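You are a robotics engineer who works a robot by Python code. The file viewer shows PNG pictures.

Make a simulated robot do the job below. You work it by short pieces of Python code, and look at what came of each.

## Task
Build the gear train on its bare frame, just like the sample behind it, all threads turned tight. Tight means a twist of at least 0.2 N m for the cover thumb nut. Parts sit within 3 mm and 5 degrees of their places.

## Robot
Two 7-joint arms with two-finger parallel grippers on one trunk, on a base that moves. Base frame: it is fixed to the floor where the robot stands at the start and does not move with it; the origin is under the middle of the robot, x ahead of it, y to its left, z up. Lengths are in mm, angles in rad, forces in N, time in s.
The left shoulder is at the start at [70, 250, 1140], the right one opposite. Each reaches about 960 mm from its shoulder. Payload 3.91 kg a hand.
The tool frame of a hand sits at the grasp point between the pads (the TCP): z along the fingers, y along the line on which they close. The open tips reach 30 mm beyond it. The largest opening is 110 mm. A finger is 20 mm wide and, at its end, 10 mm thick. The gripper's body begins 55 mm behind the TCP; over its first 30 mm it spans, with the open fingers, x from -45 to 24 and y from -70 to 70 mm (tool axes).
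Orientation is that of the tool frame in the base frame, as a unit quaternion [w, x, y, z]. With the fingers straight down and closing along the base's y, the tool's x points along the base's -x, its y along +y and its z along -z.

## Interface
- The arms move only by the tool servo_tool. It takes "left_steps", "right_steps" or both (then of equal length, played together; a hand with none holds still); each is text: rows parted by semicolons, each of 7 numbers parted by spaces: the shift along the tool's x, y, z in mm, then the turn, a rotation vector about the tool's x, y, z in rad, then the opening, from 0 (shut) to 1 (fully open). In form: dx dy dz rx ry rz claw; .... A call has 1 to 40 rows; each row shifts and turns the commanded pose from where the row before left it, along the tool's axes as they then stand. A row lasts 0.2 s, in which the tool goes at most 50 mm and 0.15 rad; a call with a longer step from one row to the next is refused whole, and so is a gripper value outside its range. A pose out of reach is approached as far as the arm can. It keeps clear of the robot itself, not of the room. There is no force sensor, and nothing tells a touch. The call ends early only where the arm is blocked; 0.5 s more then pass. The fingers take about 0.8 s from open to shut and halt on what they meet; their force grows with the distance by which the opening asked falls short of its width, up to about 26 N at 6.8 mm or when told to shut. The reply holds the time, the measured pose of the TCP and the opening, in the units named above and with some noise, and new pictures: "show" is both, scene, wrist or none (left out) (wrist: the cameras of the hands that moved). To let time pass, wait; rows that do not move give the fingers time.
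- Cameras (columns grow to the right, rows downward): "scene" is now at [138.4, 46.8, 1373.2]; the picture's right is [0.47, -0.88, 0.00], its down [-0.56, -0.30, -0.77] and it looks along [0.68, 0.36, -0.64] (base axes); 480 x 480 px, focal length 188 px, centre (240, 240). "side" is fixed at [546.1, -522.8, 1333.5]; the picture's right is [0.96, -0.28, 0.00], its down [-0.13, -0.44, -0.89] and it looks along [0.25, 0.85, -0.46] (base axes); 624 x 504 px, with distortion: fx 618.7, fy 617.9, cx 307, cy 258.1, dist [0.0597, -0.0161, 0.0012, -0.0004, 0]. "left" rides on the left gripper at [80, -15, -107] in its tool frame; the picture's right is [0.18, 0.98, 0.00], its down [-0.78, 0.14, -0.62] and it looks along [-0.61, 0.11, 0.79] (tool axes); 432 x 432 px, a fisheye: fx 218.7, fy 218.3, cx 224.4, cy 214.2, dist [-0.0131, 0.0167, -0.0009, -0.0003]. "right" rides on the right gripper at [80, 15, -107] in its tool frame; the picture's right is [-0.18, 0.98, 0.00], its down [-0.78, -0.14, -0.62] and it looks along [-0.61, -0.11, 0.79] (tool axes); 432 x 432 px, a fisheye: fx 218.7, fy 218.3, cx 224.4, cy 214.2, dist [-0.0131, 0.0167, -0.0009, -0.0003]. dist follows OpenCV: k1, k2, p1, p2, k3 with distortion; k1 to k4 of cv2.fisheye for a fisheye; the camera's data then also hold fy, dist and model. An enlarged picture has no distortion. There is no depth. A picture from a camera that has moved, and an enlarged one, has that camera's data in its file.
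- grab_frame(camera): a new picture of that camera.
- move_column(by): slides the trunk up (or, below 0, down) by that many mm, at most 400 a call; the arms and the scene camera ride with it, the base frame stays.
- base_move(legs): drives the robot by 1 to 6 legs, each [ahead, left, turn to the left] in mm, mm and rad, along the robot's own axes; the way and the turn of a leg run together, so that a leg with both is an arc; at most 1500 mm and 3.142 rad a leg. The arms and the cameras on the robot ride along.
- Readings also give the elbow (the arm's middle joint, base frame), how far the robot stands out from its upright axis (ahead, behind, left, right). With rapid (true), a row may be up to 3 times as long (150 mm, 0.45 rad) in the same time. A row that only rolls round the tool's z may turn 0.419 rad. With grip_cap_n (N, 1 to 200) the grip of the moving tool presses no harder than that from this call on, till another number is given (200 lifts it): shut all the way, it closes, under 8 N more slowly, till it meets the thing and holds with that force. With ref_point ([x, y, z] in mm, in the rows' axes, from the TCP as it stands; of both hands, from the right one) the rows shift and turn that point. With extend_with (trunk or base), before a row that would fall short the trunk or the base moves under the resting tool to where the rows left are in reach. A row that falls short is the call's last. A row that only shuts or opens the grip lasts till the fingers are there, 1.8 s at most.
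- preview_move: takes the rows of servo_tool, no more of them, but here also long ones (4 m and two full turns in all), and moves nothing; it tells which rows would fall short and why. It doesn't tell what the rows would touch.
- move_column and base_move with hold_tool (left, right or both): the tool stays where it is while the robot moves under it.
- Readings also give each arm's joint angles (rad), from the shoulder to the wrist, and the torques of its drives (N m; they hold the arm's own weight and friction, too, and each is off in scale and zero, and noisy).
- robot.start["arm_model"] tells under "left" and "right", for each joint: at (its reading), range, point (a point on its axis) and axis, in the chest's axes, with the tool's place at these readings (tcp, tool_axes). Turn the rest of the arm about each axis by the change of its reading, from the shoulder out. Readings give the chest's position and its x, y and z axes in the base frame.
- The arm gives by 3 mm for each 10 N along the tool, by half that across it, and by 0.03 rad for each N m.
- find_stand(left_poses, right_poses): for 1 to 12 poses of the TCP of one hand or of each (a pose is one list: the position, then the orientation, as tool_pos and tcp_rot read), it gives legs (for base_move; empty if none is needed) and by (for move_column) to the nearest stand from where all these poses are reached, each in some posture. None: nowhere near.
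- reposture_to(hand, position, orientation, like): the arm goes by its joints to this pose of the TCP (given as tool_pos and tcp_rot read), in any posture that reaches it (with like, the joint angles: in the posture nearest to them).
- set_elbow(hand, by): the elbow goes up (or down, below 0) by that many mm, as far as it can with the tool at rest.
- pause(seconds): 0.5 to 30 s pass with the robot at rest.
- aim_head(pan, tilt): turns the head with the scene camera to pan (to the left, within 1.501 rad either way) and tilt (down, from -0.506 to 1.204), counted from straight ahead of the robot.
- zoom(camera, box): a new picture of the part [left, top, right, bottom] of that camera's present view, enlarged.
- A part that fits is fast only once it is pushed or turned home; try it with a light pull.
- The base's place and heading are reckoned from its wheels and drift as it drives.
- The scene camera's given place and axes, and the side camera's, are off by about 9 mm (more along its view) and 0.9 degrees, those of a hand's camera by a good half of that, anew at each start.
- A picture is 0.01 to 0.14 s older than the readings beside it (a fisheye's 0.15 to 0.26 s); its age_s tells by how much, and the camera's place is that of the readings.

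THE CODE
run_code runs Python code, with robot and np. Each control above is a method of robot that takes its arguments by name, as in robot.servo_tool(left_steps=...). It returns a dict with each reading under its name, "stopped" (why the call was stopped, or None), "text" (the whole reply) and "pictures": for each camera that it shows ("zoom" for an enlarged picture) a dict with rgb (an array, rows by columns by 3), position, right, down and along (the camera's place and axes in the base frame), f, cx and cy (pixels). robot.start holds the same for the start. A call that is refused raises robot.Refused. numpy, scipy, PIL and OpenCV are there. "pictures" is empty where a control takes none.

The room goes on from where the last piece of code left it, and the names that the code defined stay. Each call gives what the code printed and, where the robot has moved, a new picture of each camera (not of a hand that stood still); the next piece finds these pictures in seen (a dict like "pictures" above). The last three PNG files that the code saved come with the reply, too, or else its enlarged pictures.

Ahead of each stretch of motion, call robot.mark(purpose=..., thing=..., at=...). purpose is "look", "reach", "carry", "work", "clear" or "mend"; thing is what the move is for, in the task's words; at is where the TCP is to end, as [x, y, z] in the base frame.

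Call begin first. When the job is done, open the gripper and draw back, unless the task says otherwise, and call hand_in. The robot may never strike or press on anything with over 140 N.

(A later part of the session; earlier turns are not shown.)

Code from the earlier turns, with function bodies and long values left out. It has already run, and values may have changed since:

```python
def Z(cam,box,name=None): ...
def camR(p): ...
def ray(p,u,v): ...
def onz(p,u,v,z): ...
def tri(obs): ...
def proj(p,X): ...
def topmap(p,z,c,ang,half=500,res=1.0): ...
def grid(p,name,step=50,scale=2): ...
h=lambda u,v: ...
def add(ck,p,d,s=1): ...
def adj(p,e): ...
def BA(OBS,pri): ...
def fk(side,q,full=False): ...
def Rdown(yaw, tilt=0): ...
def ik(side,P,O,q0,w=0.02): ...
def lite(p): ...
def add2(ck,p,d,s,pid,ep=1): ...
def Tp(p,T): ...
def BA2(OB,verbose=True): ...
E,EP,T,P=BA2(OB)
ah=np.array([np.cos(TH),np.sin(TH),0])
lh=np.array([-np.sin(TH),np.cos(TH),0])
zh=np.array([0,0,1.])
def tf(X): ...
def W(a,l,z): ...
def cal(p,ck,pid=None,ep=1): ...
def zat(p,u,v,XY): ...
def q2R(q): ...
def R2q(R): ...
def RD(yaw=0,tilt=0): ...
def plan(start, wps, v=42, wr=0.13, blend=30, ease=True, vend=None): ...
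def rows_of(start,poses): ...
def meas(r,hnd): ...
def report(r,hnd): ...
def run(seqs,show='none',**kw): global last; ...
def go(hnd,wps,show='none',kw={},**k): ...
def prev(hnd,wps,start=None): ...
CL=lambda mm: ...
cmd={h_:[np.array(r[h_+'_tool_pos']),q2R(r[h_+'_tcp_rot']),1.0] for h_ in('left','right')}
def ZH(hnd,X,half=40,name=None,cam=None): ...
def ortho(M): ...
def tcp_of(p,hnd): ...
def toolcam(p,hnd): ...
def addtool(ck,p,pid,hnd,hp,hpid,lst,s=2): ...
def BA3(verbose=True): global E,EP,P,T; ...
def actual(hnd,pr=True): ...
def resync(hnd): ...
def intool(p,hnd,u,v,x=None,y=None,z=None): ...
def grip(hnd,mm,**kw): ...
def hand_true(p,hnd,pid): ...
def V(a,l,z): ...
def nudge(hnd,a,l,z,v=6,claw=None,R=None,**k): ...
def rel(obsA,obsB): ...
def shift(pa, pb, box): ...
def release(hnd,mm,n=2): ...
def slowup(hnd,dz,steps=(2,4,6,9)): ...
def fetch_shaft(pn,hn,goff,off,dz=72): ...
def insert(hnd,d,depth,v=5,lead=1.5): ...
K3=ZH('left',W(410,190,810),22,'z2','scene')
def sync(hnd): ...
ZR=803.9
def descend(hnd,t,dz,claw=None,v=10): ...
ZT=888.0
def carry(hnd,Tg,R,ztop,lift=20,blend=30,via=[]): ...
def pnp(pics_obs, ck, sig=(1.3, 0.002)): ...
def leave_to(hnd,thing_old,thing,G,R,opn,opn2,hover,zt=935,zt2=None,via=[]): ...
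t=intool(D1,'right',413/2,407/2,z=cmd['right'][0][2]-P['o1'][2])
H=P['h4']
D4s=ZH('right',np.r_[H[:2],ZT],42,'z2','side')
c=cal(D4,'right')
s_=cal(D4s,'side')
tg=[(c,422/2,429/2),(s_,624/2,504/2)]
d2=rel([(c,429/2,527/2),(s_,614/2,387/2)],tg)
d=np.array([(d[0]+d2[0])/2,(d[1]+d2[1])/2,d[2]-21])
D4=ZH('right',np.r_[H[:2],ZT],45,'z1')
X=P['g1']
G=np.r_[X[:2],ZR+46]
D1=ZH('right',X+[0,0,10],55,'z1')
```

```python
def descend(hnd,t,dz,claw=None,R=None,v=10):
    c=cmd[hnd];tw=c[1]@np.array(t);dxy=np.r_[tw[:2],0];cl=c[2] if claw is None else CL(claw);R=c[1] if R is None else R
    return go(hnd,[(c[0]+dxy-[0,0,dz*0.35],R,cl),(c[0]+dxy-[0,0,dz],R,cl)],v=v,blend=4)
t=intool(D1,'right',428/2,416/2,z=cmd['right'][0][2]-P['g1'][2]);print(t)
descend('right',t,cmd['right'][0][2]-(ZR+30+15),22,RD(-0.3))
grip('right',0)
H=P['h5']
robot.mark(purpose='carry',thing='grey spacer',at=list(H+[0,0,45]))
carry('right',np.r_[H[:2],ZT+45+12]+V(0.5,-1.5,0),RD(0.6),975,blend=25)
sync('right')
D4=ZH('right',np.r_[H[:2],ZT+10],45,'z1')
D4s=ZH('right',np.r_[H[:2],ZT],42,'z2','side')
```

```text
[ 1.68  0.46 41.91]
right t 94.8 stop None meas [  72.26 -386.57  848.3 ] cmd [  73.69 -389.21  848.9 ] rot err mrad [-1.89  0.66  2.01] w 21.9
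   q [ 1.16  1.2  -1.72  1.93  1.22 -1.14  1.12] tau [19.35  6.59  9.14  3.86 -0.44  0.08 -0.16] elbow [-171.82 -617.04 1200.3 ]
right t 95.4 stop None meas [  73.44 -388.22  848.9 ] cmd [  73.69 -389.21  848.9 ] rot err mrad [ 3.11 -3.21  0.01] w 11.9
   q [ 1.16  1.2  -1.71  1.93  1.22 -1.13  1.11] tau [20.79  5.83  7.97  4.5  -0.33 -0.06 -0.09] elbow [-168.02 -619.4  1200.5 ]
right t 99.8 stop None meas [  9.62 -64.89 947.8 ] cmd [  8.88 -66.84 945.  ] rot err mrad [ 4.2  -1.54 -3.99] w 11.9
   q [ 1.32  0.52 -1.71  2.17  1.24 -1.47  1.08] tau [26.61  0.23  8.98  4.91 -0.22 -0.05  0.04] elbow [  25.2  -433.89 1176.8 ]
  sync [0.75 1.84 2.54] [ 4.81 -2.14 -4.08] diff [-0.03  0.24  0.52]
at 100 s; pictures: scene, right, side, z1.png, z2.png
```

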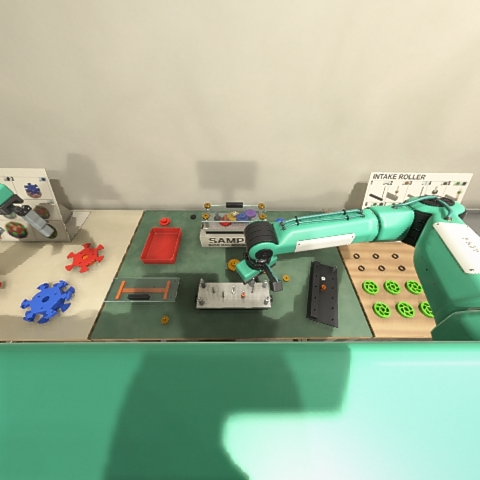

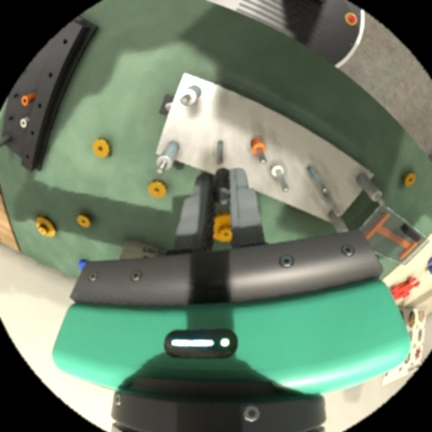

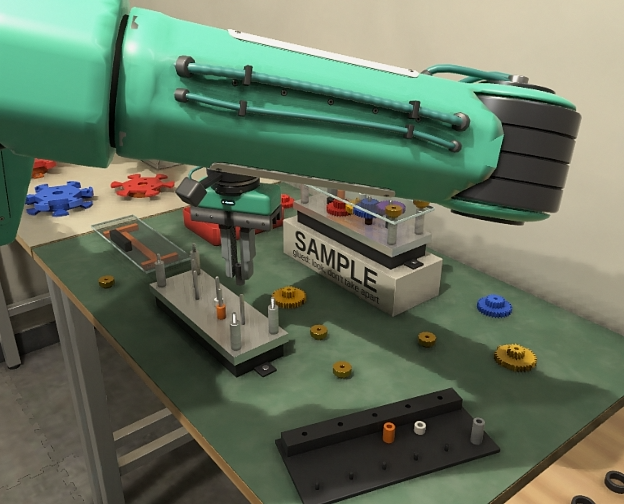

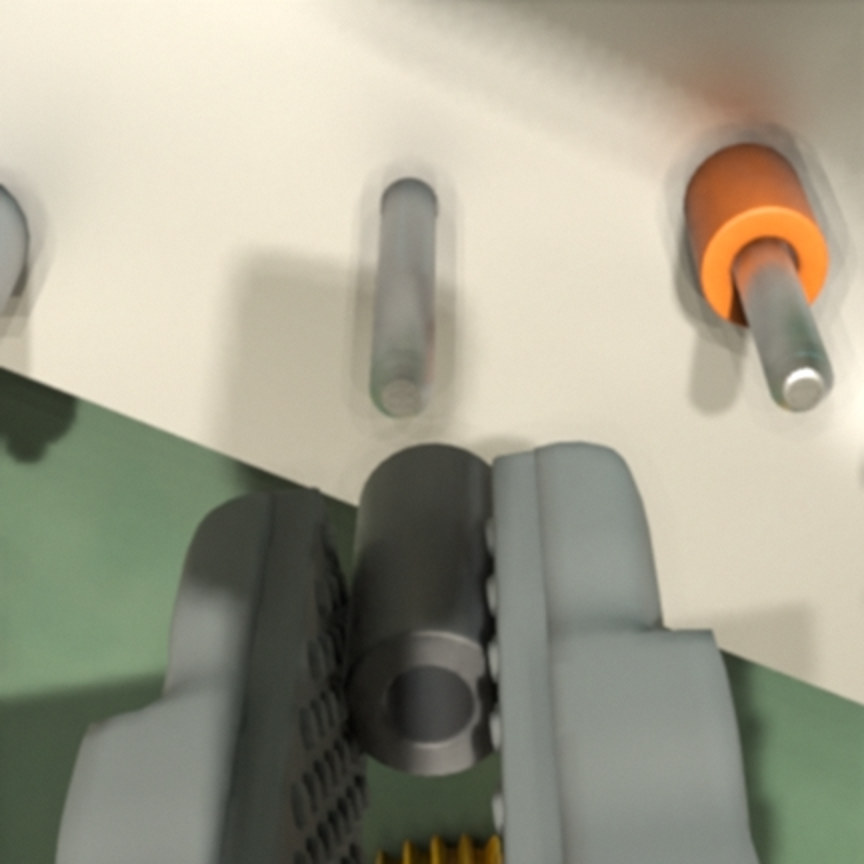

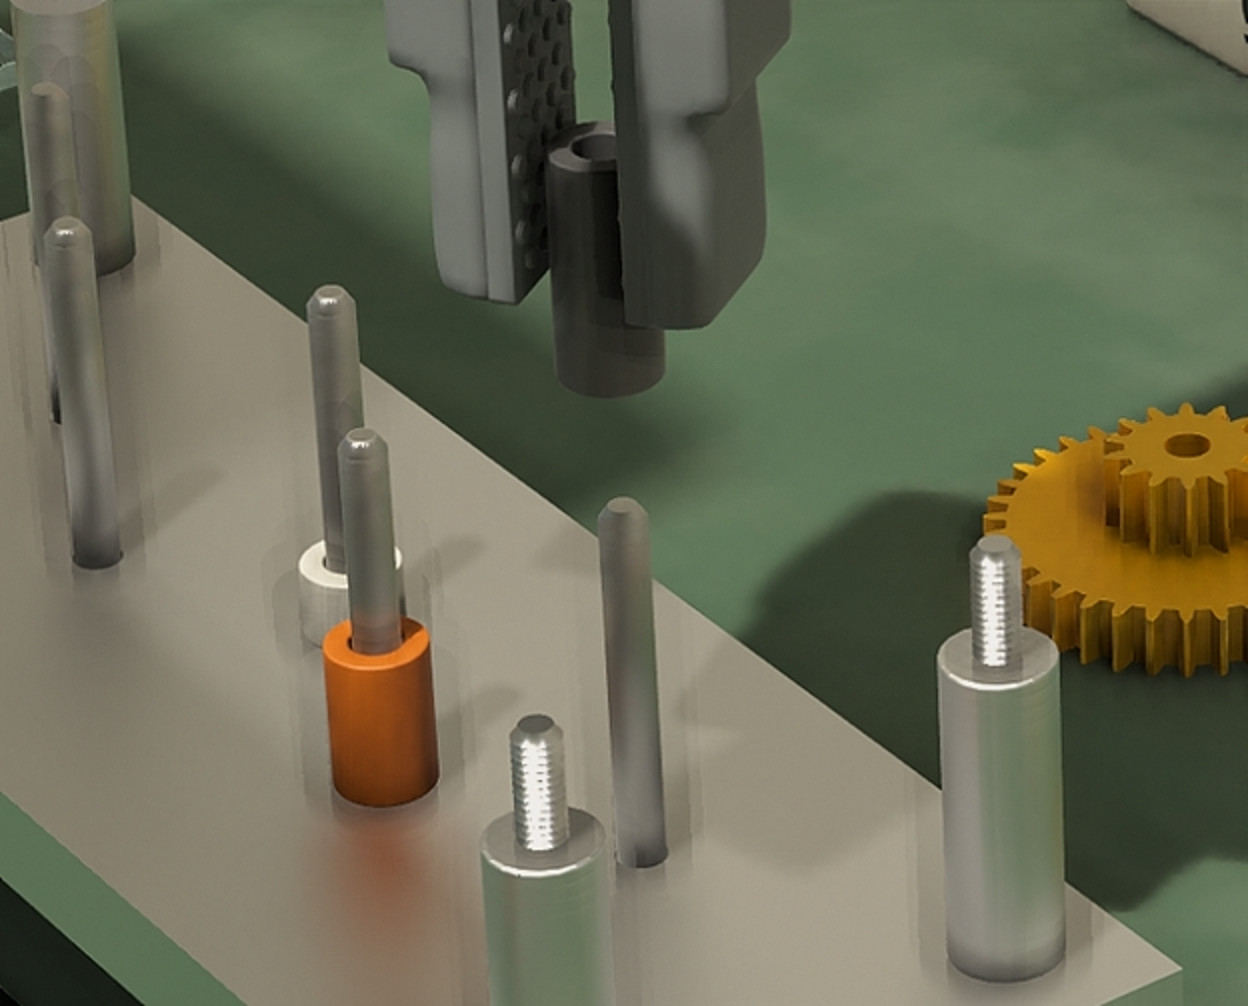

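```python
c=cal(D4,'right');s_=cal(D4s,'side')
tg=[(c,400/2,397/2),(s_,622/2,505/2)]
d=rel([(c,430/2,703/2),(s_,601/2,147/2)],tg)
d2=rel([(c,428/2,505/2),(s_,610/2,368/2)],tg)
d=np.array([(d[0]+2*d2[0])/3,(d[1]+2*d2[1])/3,d[2]-30]);print(d)
r=insert('right',d,29,v=7,lead=2.5)
D4=ZH('right',np.r_[H[:2],ZT],45,'z1')
```

```text
rel [ 1.75  3.61 45.06] [0.4 0.4] [0.7 0.7] target [  6.89 -68.66 890.19]
rel [ 1.06  3.09 16.52] [0.5 0.5] [0.7 0.7] target [  6.89 -68.66 890.19]
[ 1.29  3.26 15.06]
right t 102.3 stop None meas [  6.12 -67.48 905.4 ] cmd [  8.34 -68.27 903.48] rot err mrad [-7.9  11.87  2.81] w 11.9
   q [ 1.26  0.52 -1.76  2.13  1.16 -1.43  1.06] tau [24.69  0.37  7.04  2.95 -1.72  0.46  0.  ] elbow [  20.78 -433.11 1155.1 ]
at 102 s; pictures: scene, right, side, z1.png
```

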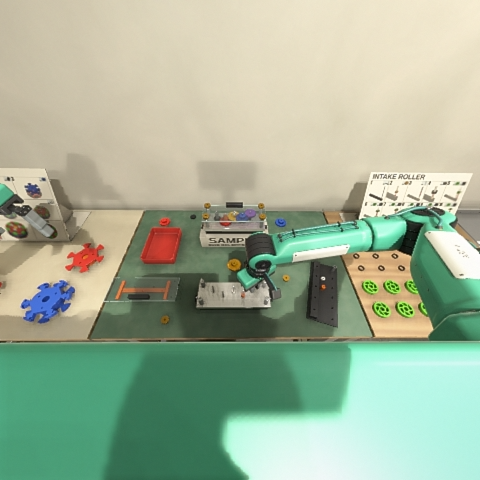

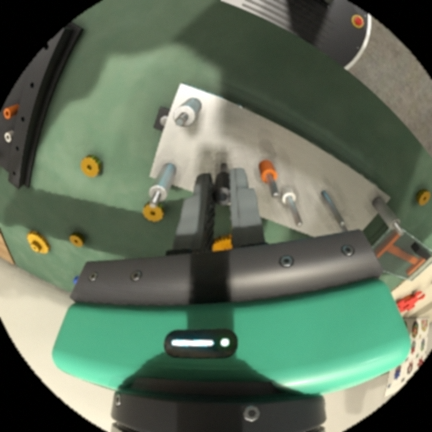

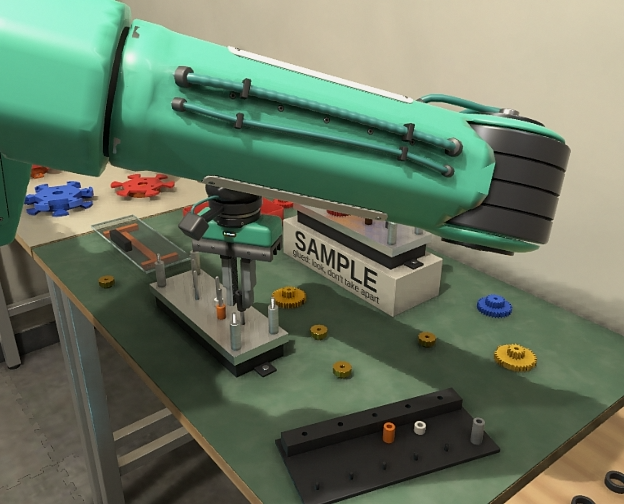

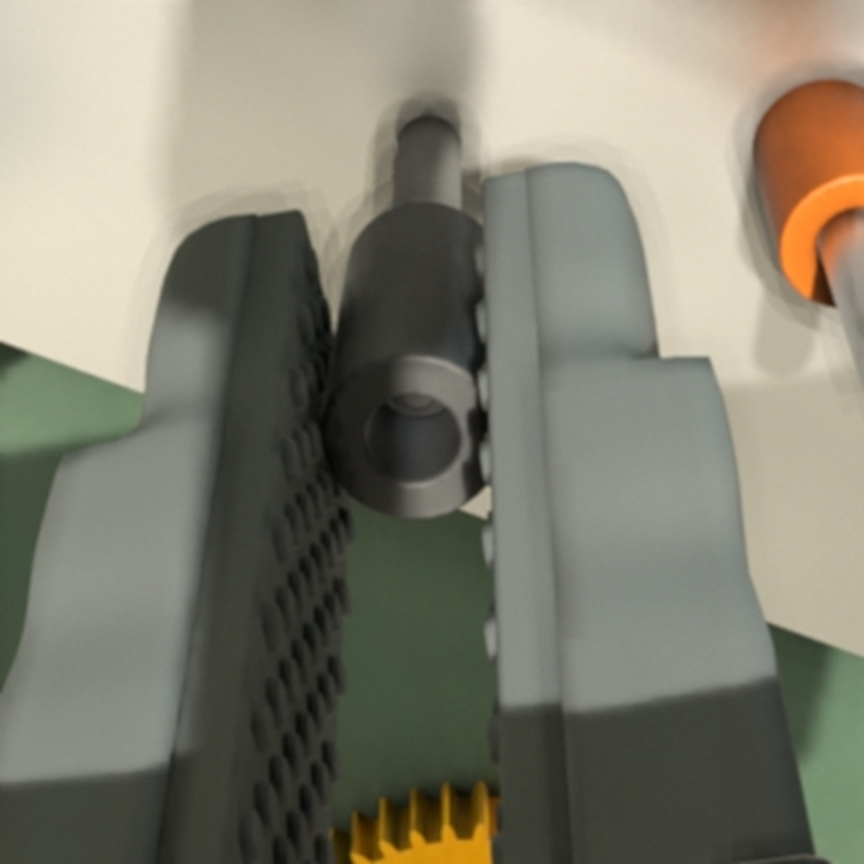

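```python
D4s=ZH('right',np.r_[H[:2],ZT-15],42,'z2','side')
print(intool(D4,'right',412/2,437/2,z=15))
actual('right')
```

```text
[-1.68 -0.47 15.  ]
  actual [  5.39 -68.07 905.88] vs cmd [-2.95  0.2   2.4 ] rot [-6.04 10.03  3.02]
at 102 s; pictures: z2.png
```

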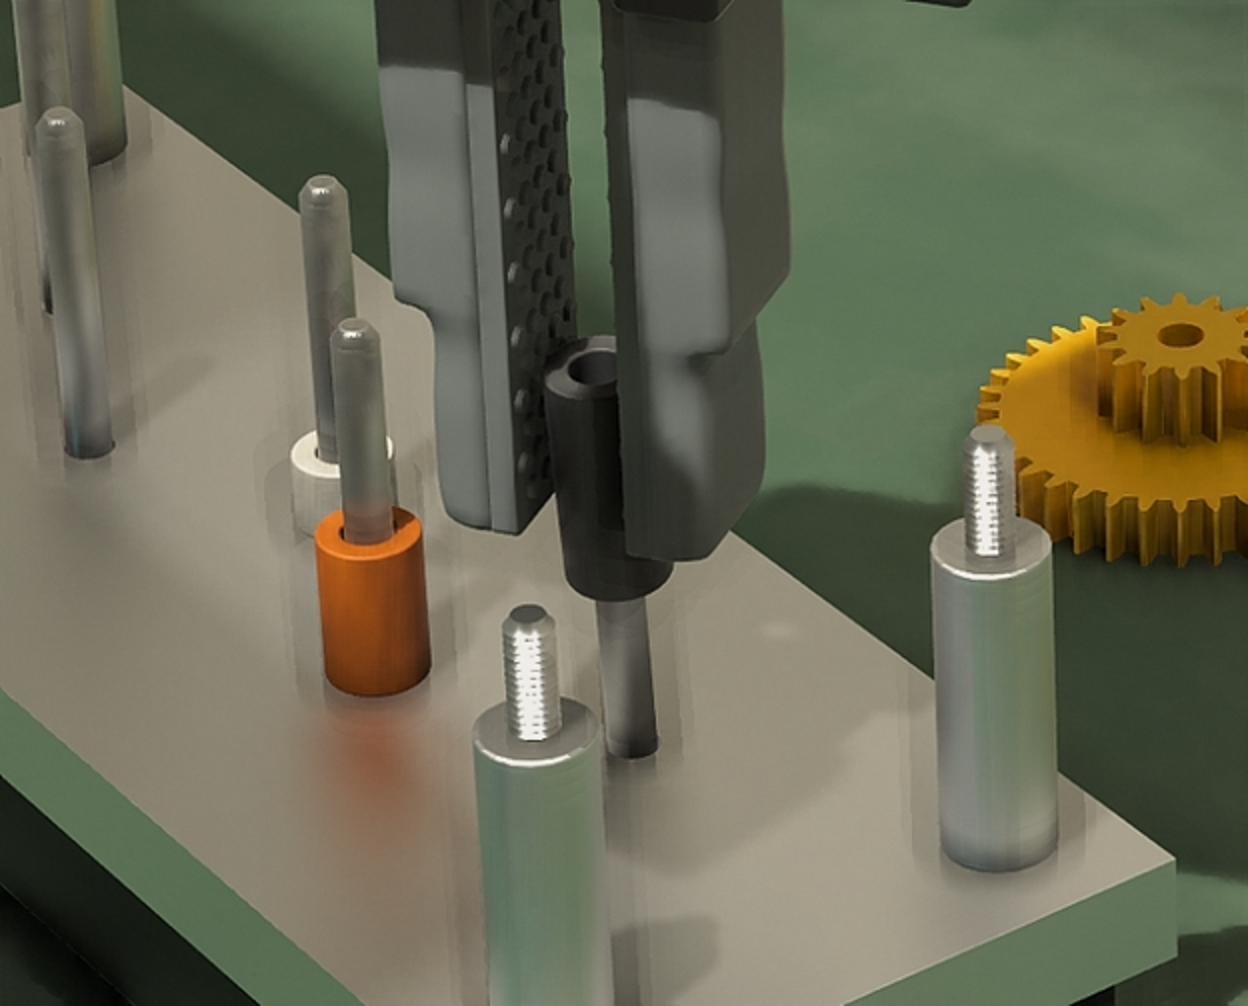

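```python
robot.mark(purpose='clear',thing='grey spacer',at=list(cmd['right'][0]))
grip('right',22)
D4s=ZH('right',np.r_[H[:2],ZT-15],42,'z2','side')
D4=ZH('right',np.r_[H[:2],ZT],45,'z1')
```

```text
right t 102.8 stop None meas [  7.55 -68.48 902.7 ] cmd [  8.34 -68.27 903.48] rot err mrad [1.15 2.8  4.56] w 22.3
   q [ 1.25  0.52 -1.76  2.13  1.15 -1.42  1.06] tau [24.8   0.77  7.75  5.   -0.33  0.03 -0.12] elbow [  18.73 -436.39 1152.7 ]
at 103 s; pictures: scene, right, side, z2.png, z1.png
```

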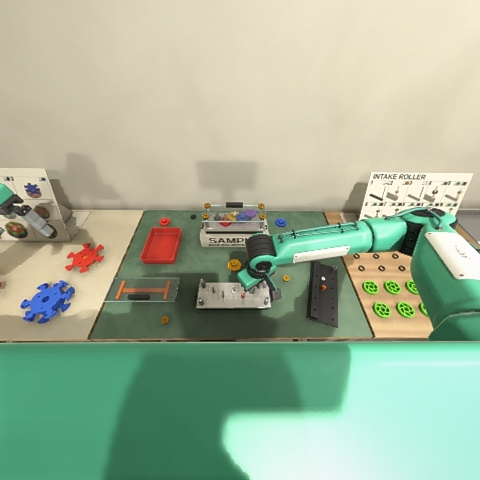

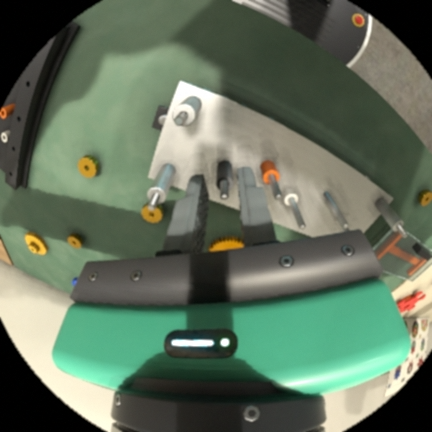

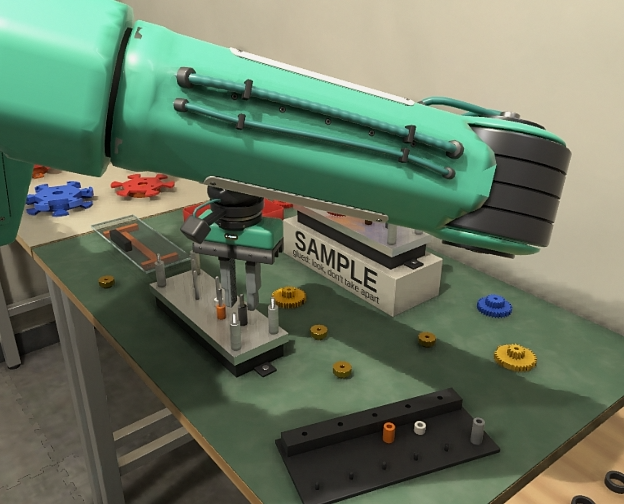

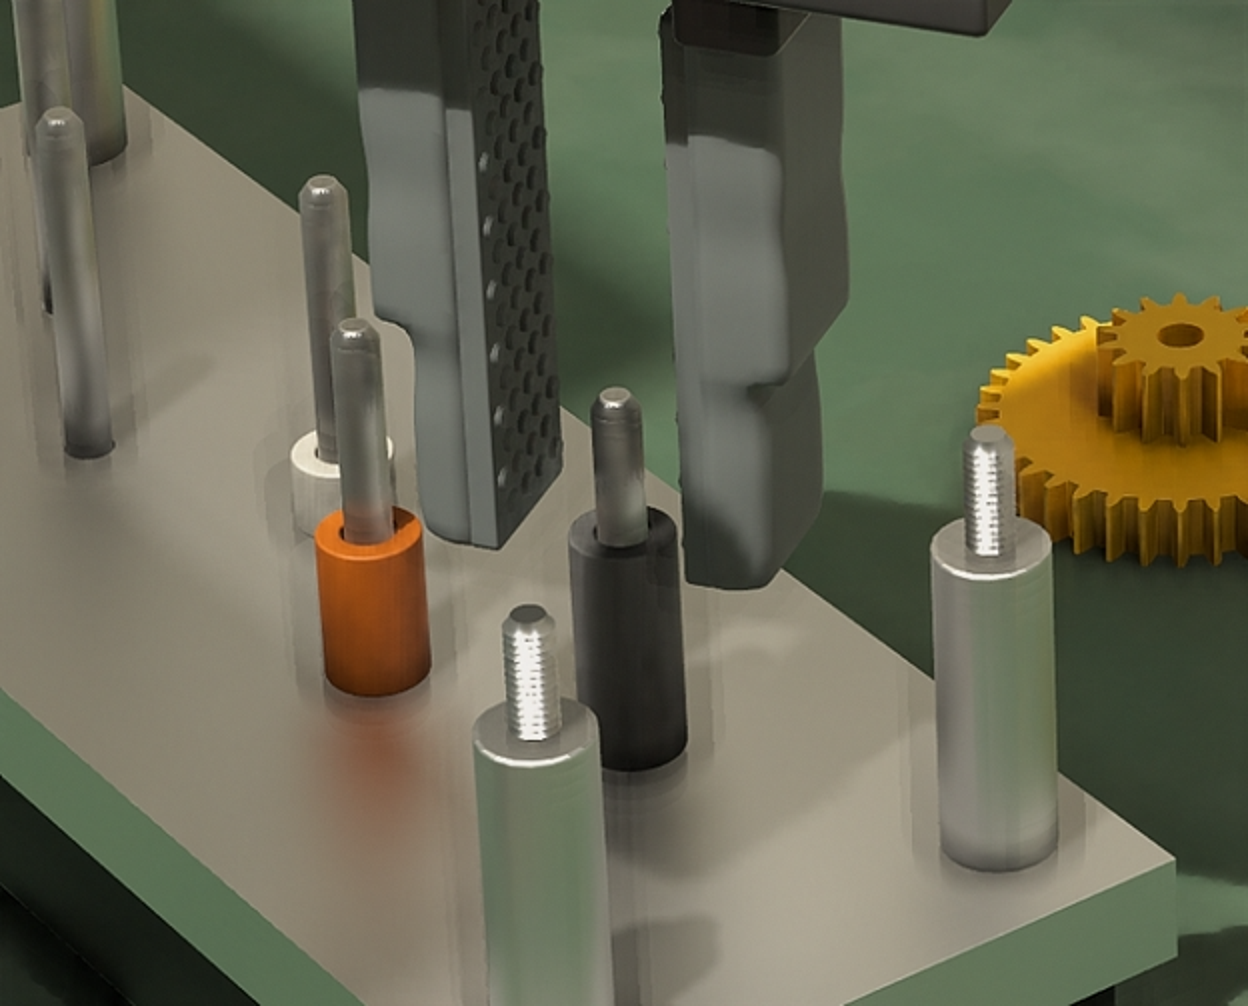

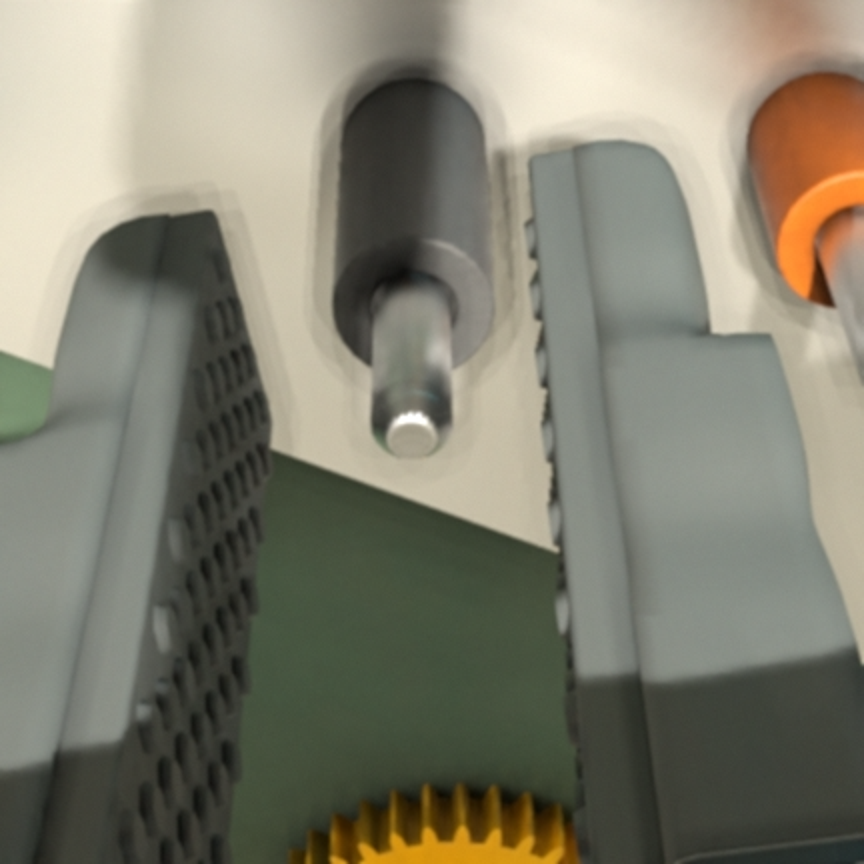

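```python
sync('left');sync('right')
ZTB=799.6
print(RD(0,0.2)[:,2]@np.array([ah,lh,zh]).T)
def tipto(tip,R): return np.array(tip)-R[:,2]*30
Xb=onz(cal(K3,'scene'),408/2,453/2,809.6);print('black',tf(Xb),tf(P['blk']))
Rb=RD(0,-0.21) if (RD(0,0.2)[:,2]@ah)<0 else RD(0,0.21)
print(Rb[:,2]@np.array([ah,lh,zh]).T)
Gb=tipto(np.r_[Xb[:2],ZTB+3],Rb)
wl=[(W(330,235,990),Rb,CL(48)),(Gb-Rb[:,2]*50,Rb,CL(48))]
prev('left',wl+[(Gb,Rb,CL(48)),(Gb+[0,0,100],Rb,0),(W(150,215,960),Rb,0),(W(5,71,940),Rb,0),(W(5,71,872),Rb,0)])
c=cmd['right']
wr=[(np.r_[c[0][:2],965],c[1],c[2]),(W(230,-240,960),RD(0,0),CL(46))]
prev('right',wr+[(W(381,-229,900),RD(),CL(46)),(W(381,-229,838),RD(),CL(46))])
```

```text
sync [ 0.56 -0.15  0.26] [-0.05  1.1   1.04] diff [-1.6   0.71  0.28]
  sync [-0.76 -0.3  -1.32] [0.97 3.   3.14] diff [-0.07  0.18  1.09]
[ 0.2  -0.   -0.98]
black [418.81 207.54 809.6 ] [424.5  208.75 804.43]
[ 0.21 -0.   -0.98]
left hand would fall short: row 10, 11, 12, 13, 14, 15, 26, 27, 28, 29, 30 (row 10: joint 1, 2 at its end (1 is at the shoulder); short by 10.0 mm and 0.0 rad; another posture of the arm reaches the last pose; with extend_with the robot looks for a place from which the rows are in reach)
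every row is in reach
at 103 s; pictures: scene, side
```

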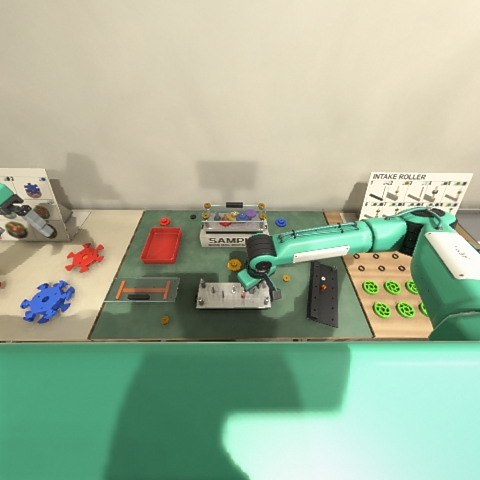

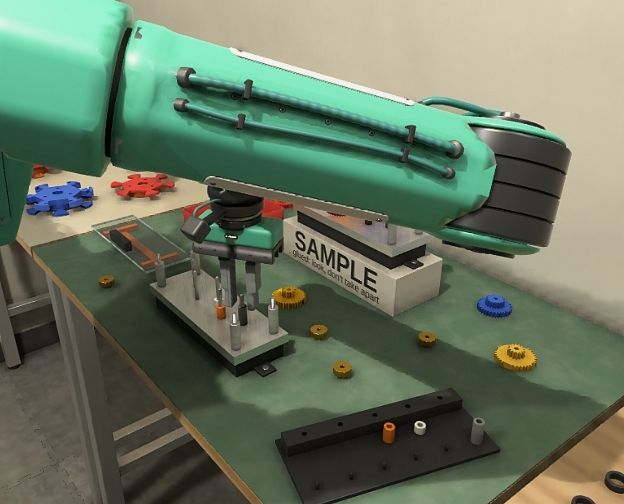

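```python
def chest(r=None):
    r=r or last;return np.array(r['chest position']),np.array(r['chest axes']).T
def ikw(hnd,Pw,Rw,q0):
    cp,A=chest();return ik(hnd,A.T@(Pw-cp),A.T@Rw,np.array(q0))
def fkw(hnd,q):
    cp,A=chest();p,O,pts,ax=fk(hnd,q,True);return A@p+cp,A@O,pts@A.T+cp
q0=np.array(last['left_joint angles']);print(q0)
for tgt in (W(250,270,1040),):
  for seed in([1.2,0.5,-1.4,1.3,1.4,-1.3,0.6],[1.1,0.8,-1.2,1.4,1.4,-1.3,0.5],[1.2,0.7,-1.6,1.4,1.4,-1.3,0.5]):
    q1,e=ikw('left',tgt,Rb,seed);print(q1,e)
    for t in np.linspace(0,1,6):
        p,O,pts=fkw('left',q0+(q1-q0)*t);print('   ',tf(p),O[:,2],'elbow',tf(pts[3]))
```

```text
[ 0.12  1.71 -0.06  1.98  1.73 -1.57  0.4 ]
[ 1.34  0.86 -1.37  1.74  1.27 -1.49  0.86] 1.6221684527080611e-06
    [  48.27  516.05 1139.9 ] [-0.  0. -1.] elbow [-299.31  643.75 1327.09]
    [  68.59  512.32 1088.95] [ 0.07 -0.07 -1.  ] elbow [-288.86  647.32 1260.02]
    [ 106.98  474.65 1045.64] [ 0.11 -0.12 -0.99] elbow [-248.35  637.55 1205.56]
    [ 155.8   412.44 1021.56] [ 0.13 -0.12 -0.98] elbow [-185.91  615.1  1175.27]
    [ 205.39  339.38 1020.41] [ 0.15 -0.06 -0.99] elbow [-113.64  581.26 1176.19]
    [ 250.    270.01 1040.03] [ 0.19  0.08 -0.98] elbow [ -45.22  537.73 1209.72]
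[ 1.24  0.85 -1.23  1.74  1.21 -1.55  0.84] 1.5812860892666348e-06
    [  48.27  516.05 1139.9 ] [-0.  0. -1.] elbow [-299.31  643.75 1327.09]
    [  68.44  514.3  1090.52] [ 0.06 -0.06 -1.  ] elbow [-288.59  647.27 1258.76]
    [ 105.95  479.84 1047.68] [ 0.1  -0.1  -0.99] elbow [-249.38  637.1  1201.83]
    [ 154.44  420.07 1022.84] [ 0.13 -0.1  -0.99] elbow [-188.73  613.84 1166.86]
    [ 204.75  346.1  1020.71] [ 0.15 -0.05 -0.99] elbow [-117.21  578.69 1160.61]
    [ 250.    270.01 1040.03] [ 0.19  0.08 -0.98] elbow [ -47.06  533.3  1185.03]
[ 1.42  0.87 -1.48  1.74  1.31 -1.43  0.88] 1.5874162166342377e-06
    [  48.27  516.05 1139.9 ] [-0.  0. -1.] elbow [-299.31  643.75 1327.09]
    [  68.85  510.37 1087.38] [ 0.07 -0.08 -0.99] elbow [-288.93  647.34 1260.56]
    [ 108.1   469.55 1043.58] [ 0.12 -0.14 -0.98] elbow [-247.01  637.68 1207.82]
    [ 157.17  404.96 1020.19] [ 0.14 -0.14 -0.98] elbow [-182.83  615.53 1181.42]
    [ 205.97  332.83 1019.92] [ 0.16 -0.07 -0.98] elbow [-110.    582.26 1188.59]
    [ 250.    270.01 1040.03] [ 0.19  0.08 -0.98] elbow [ -43.63  539.69 1230.03]
at 103 s; pictures: none, as the robot has not moved
```

```python
robot.mark(purpose='reach',thing='blue gear',at=list(W(381,-229,900)))
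r=go('right',[(np.r_[c[0][:2],965],c[1],c[2]),(W(381,-229,950),RD(0,0.0),CL(46))],blend=25)
tgt=W(310,235,1000)
q1,e=ikw('left',tgt,Rb,[1.24,0.7,-1.3,1.5,1.25,-1.45,0.7]);print(q1,e)
for t in np.linspace(0,1,6):
    p,O,pts=fkw('left',q0+(q1-q0)*t);print('   ',tf(p),O[:,2],'elbow',tf(pts[3]))
robot.mark(purpose='reach',thing='black gear',at=list(Gb))
last=robot.reposture_to(hand='left',position=list(tgt),orientation=list(R2q(Rb)),like=list(q1))
cmd['left']=[tgt,Rb,1.0];report(last,'left');sync('left')
prev('left',[(Gb-Rb[:,2]*45,Rb,CL(48)),(Gb,Rb,CL(48)),(Gb+[0,0,100],Rb,0),(W(150,215,960),Rb,0),(W(5,71,940),Rb,0),(W(5,71,872),Rb,0)])
```

```text
right t 106.2 stop None meas [ 378.83 -229.58  953.1 ] cmd [ 381. -229.  950.] rot err mrad [ 0.84 -6.27 -2.01] w 46.1
   q [ 1.39  0.42 -1.56  0.95  1.47 -1.41  0.53] tau [38.54  1.31  7.37  1.97 -0.38 -0.01 -0.01] elbow [  47.5  -400.55 1205.2 ]
[ 1.26  0.69 -1.31  1.5   1.18 -1.46  0.79] 3.51885692259013e-07
    [  49.62  515.07 1141.73] [-0.  0. -1.] elbow [-297.88  642.79 1329.05]
    [  79.99  520.02 1078.83] [ 0.08 -0.09 -0.99] elbow [-282.79  645.51 1248.41]
    [ 129.58  482.39 1020.75] [ 0.12 -0.15 -0.98] elbow [-234.08  629.31 1182.71]
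    [191.05 411.34 984.5 ] [ 0.14 -0.15 -0.98] elbow [-161.61  595.32 1145.09]
    [253.44 323.09 977.63] [ 0.15 -0.08 -0.99] elbow [ -79.79  545.7  1142.99]
    [309.91 235.   999.97] [ 0.19  0.08 -0.98] elbow [  -4.5   483.36 1176.85]
left t 109.9 stop None meas [ 310.27  235.06 1000.3 ] cmd [ 310.  235. 1000.] rot err mrad [-1.6   0.23  4.01] w 110.0
   q [ 1.24  0.69 -1.27  1.52  1.16 -1.49  0.8 ] tau [25.3   1.41  5.67  4.57 -0.06  0.02  0.15] elbow [  -8.06  485.35 1170.4 ]
  sync [ 0.84 -0.22 -0.38] [-2.37 -0.64  4.24] diff [-1.13  0.57  1.37]
every row is in reach
at 110 s; pictures: scene, right, left, side
```

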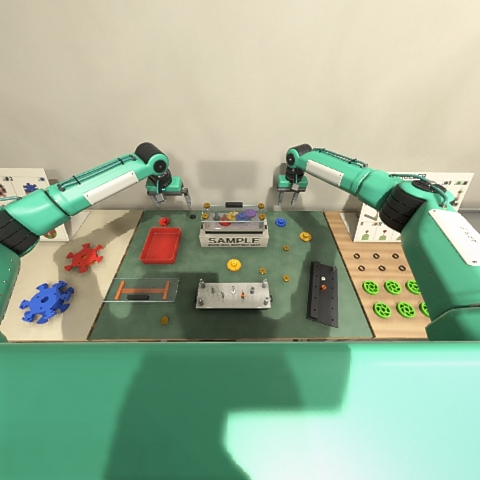

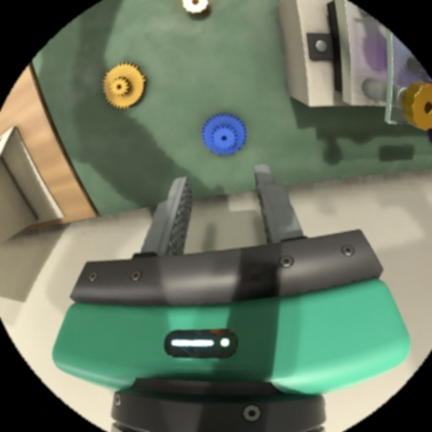

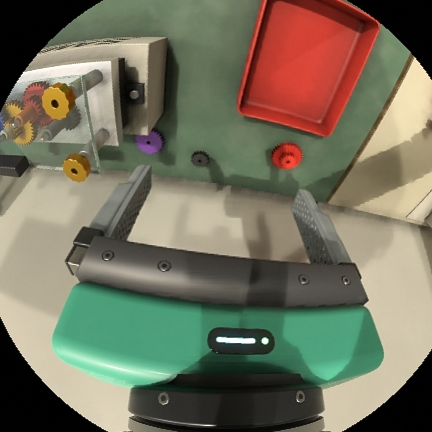

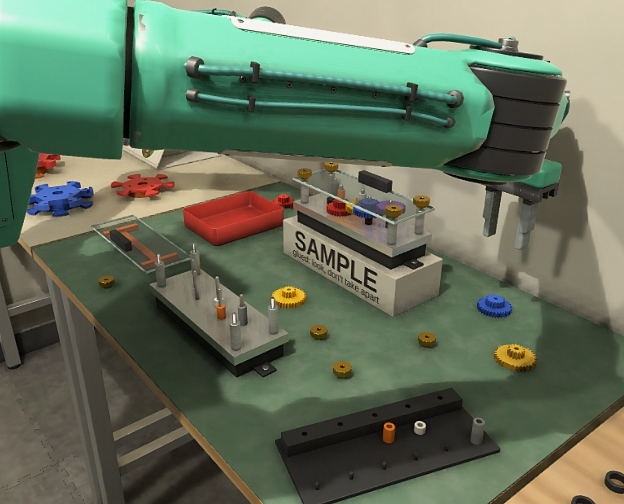

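```python
L1=Z('left',[110,110,230,230]);grid(L1,'z1')
L2=Z('left',[240,110,340,210]);grid(L2,'z2')
L3=Z('left',[0,30,180,210]);grid(L3,'z3')
```

```text
at 110 s; pictures: z1.png, z2.png, z3.png
```

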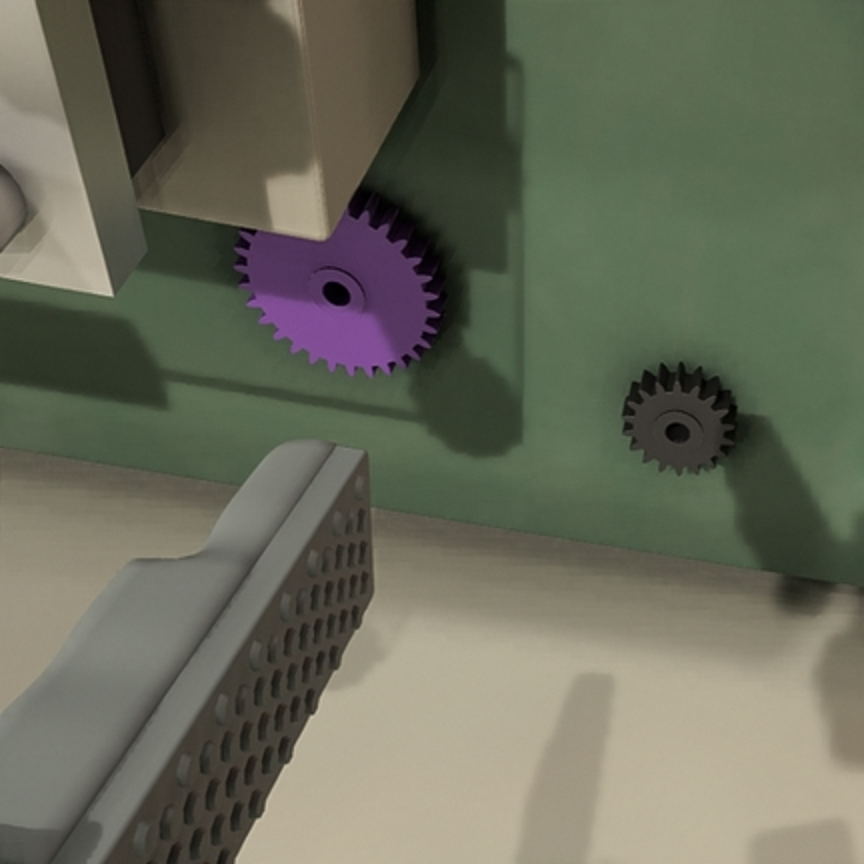

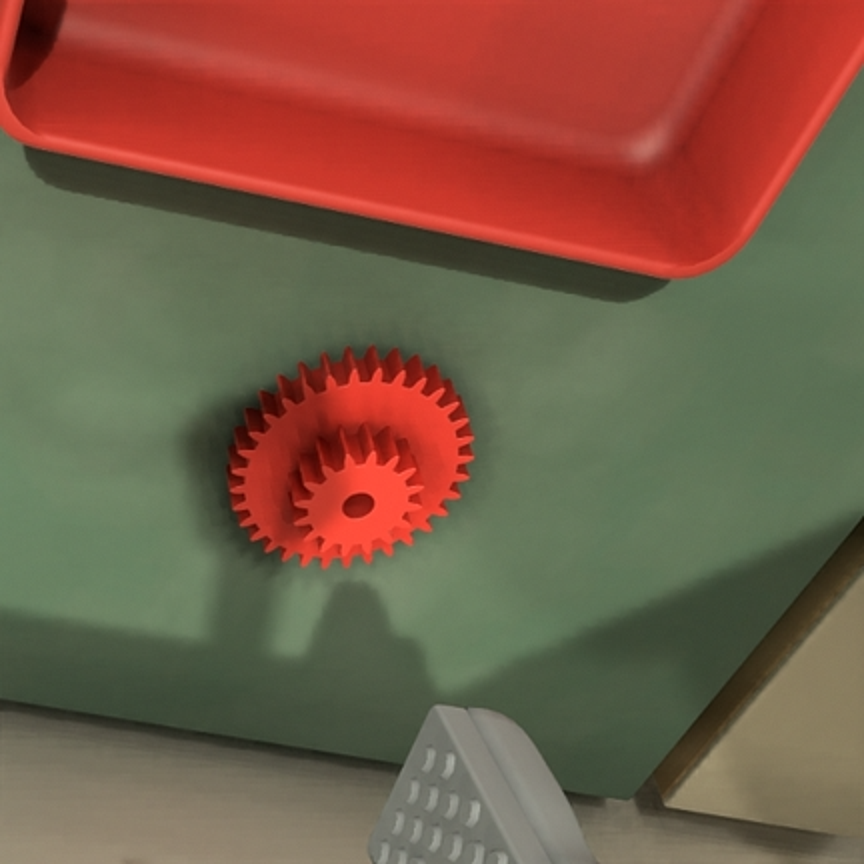

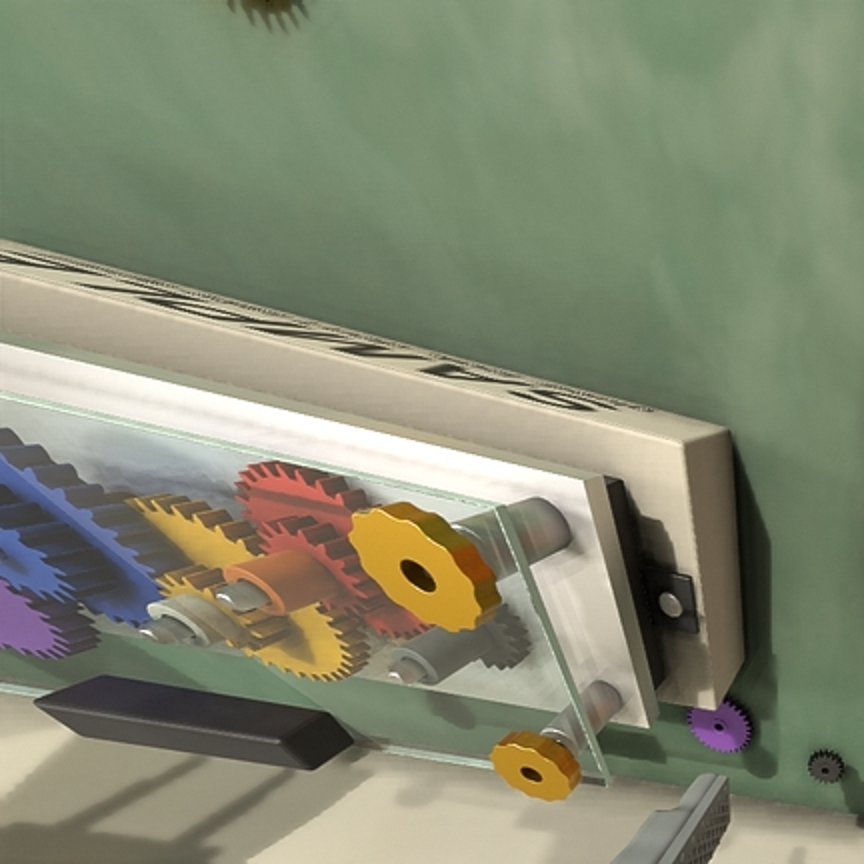

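```python
M1=Z('right',[185,95,265,175]);grid(M1,'z1')
M2=Z('scene',[130,140,220,230]);grid(M2,'z2')
M3=Z('side',[440,130,590,280]);grid(M3,'z3')
```

```text
at 110 s; pictures: z1.png, z2.png, z3.png
```

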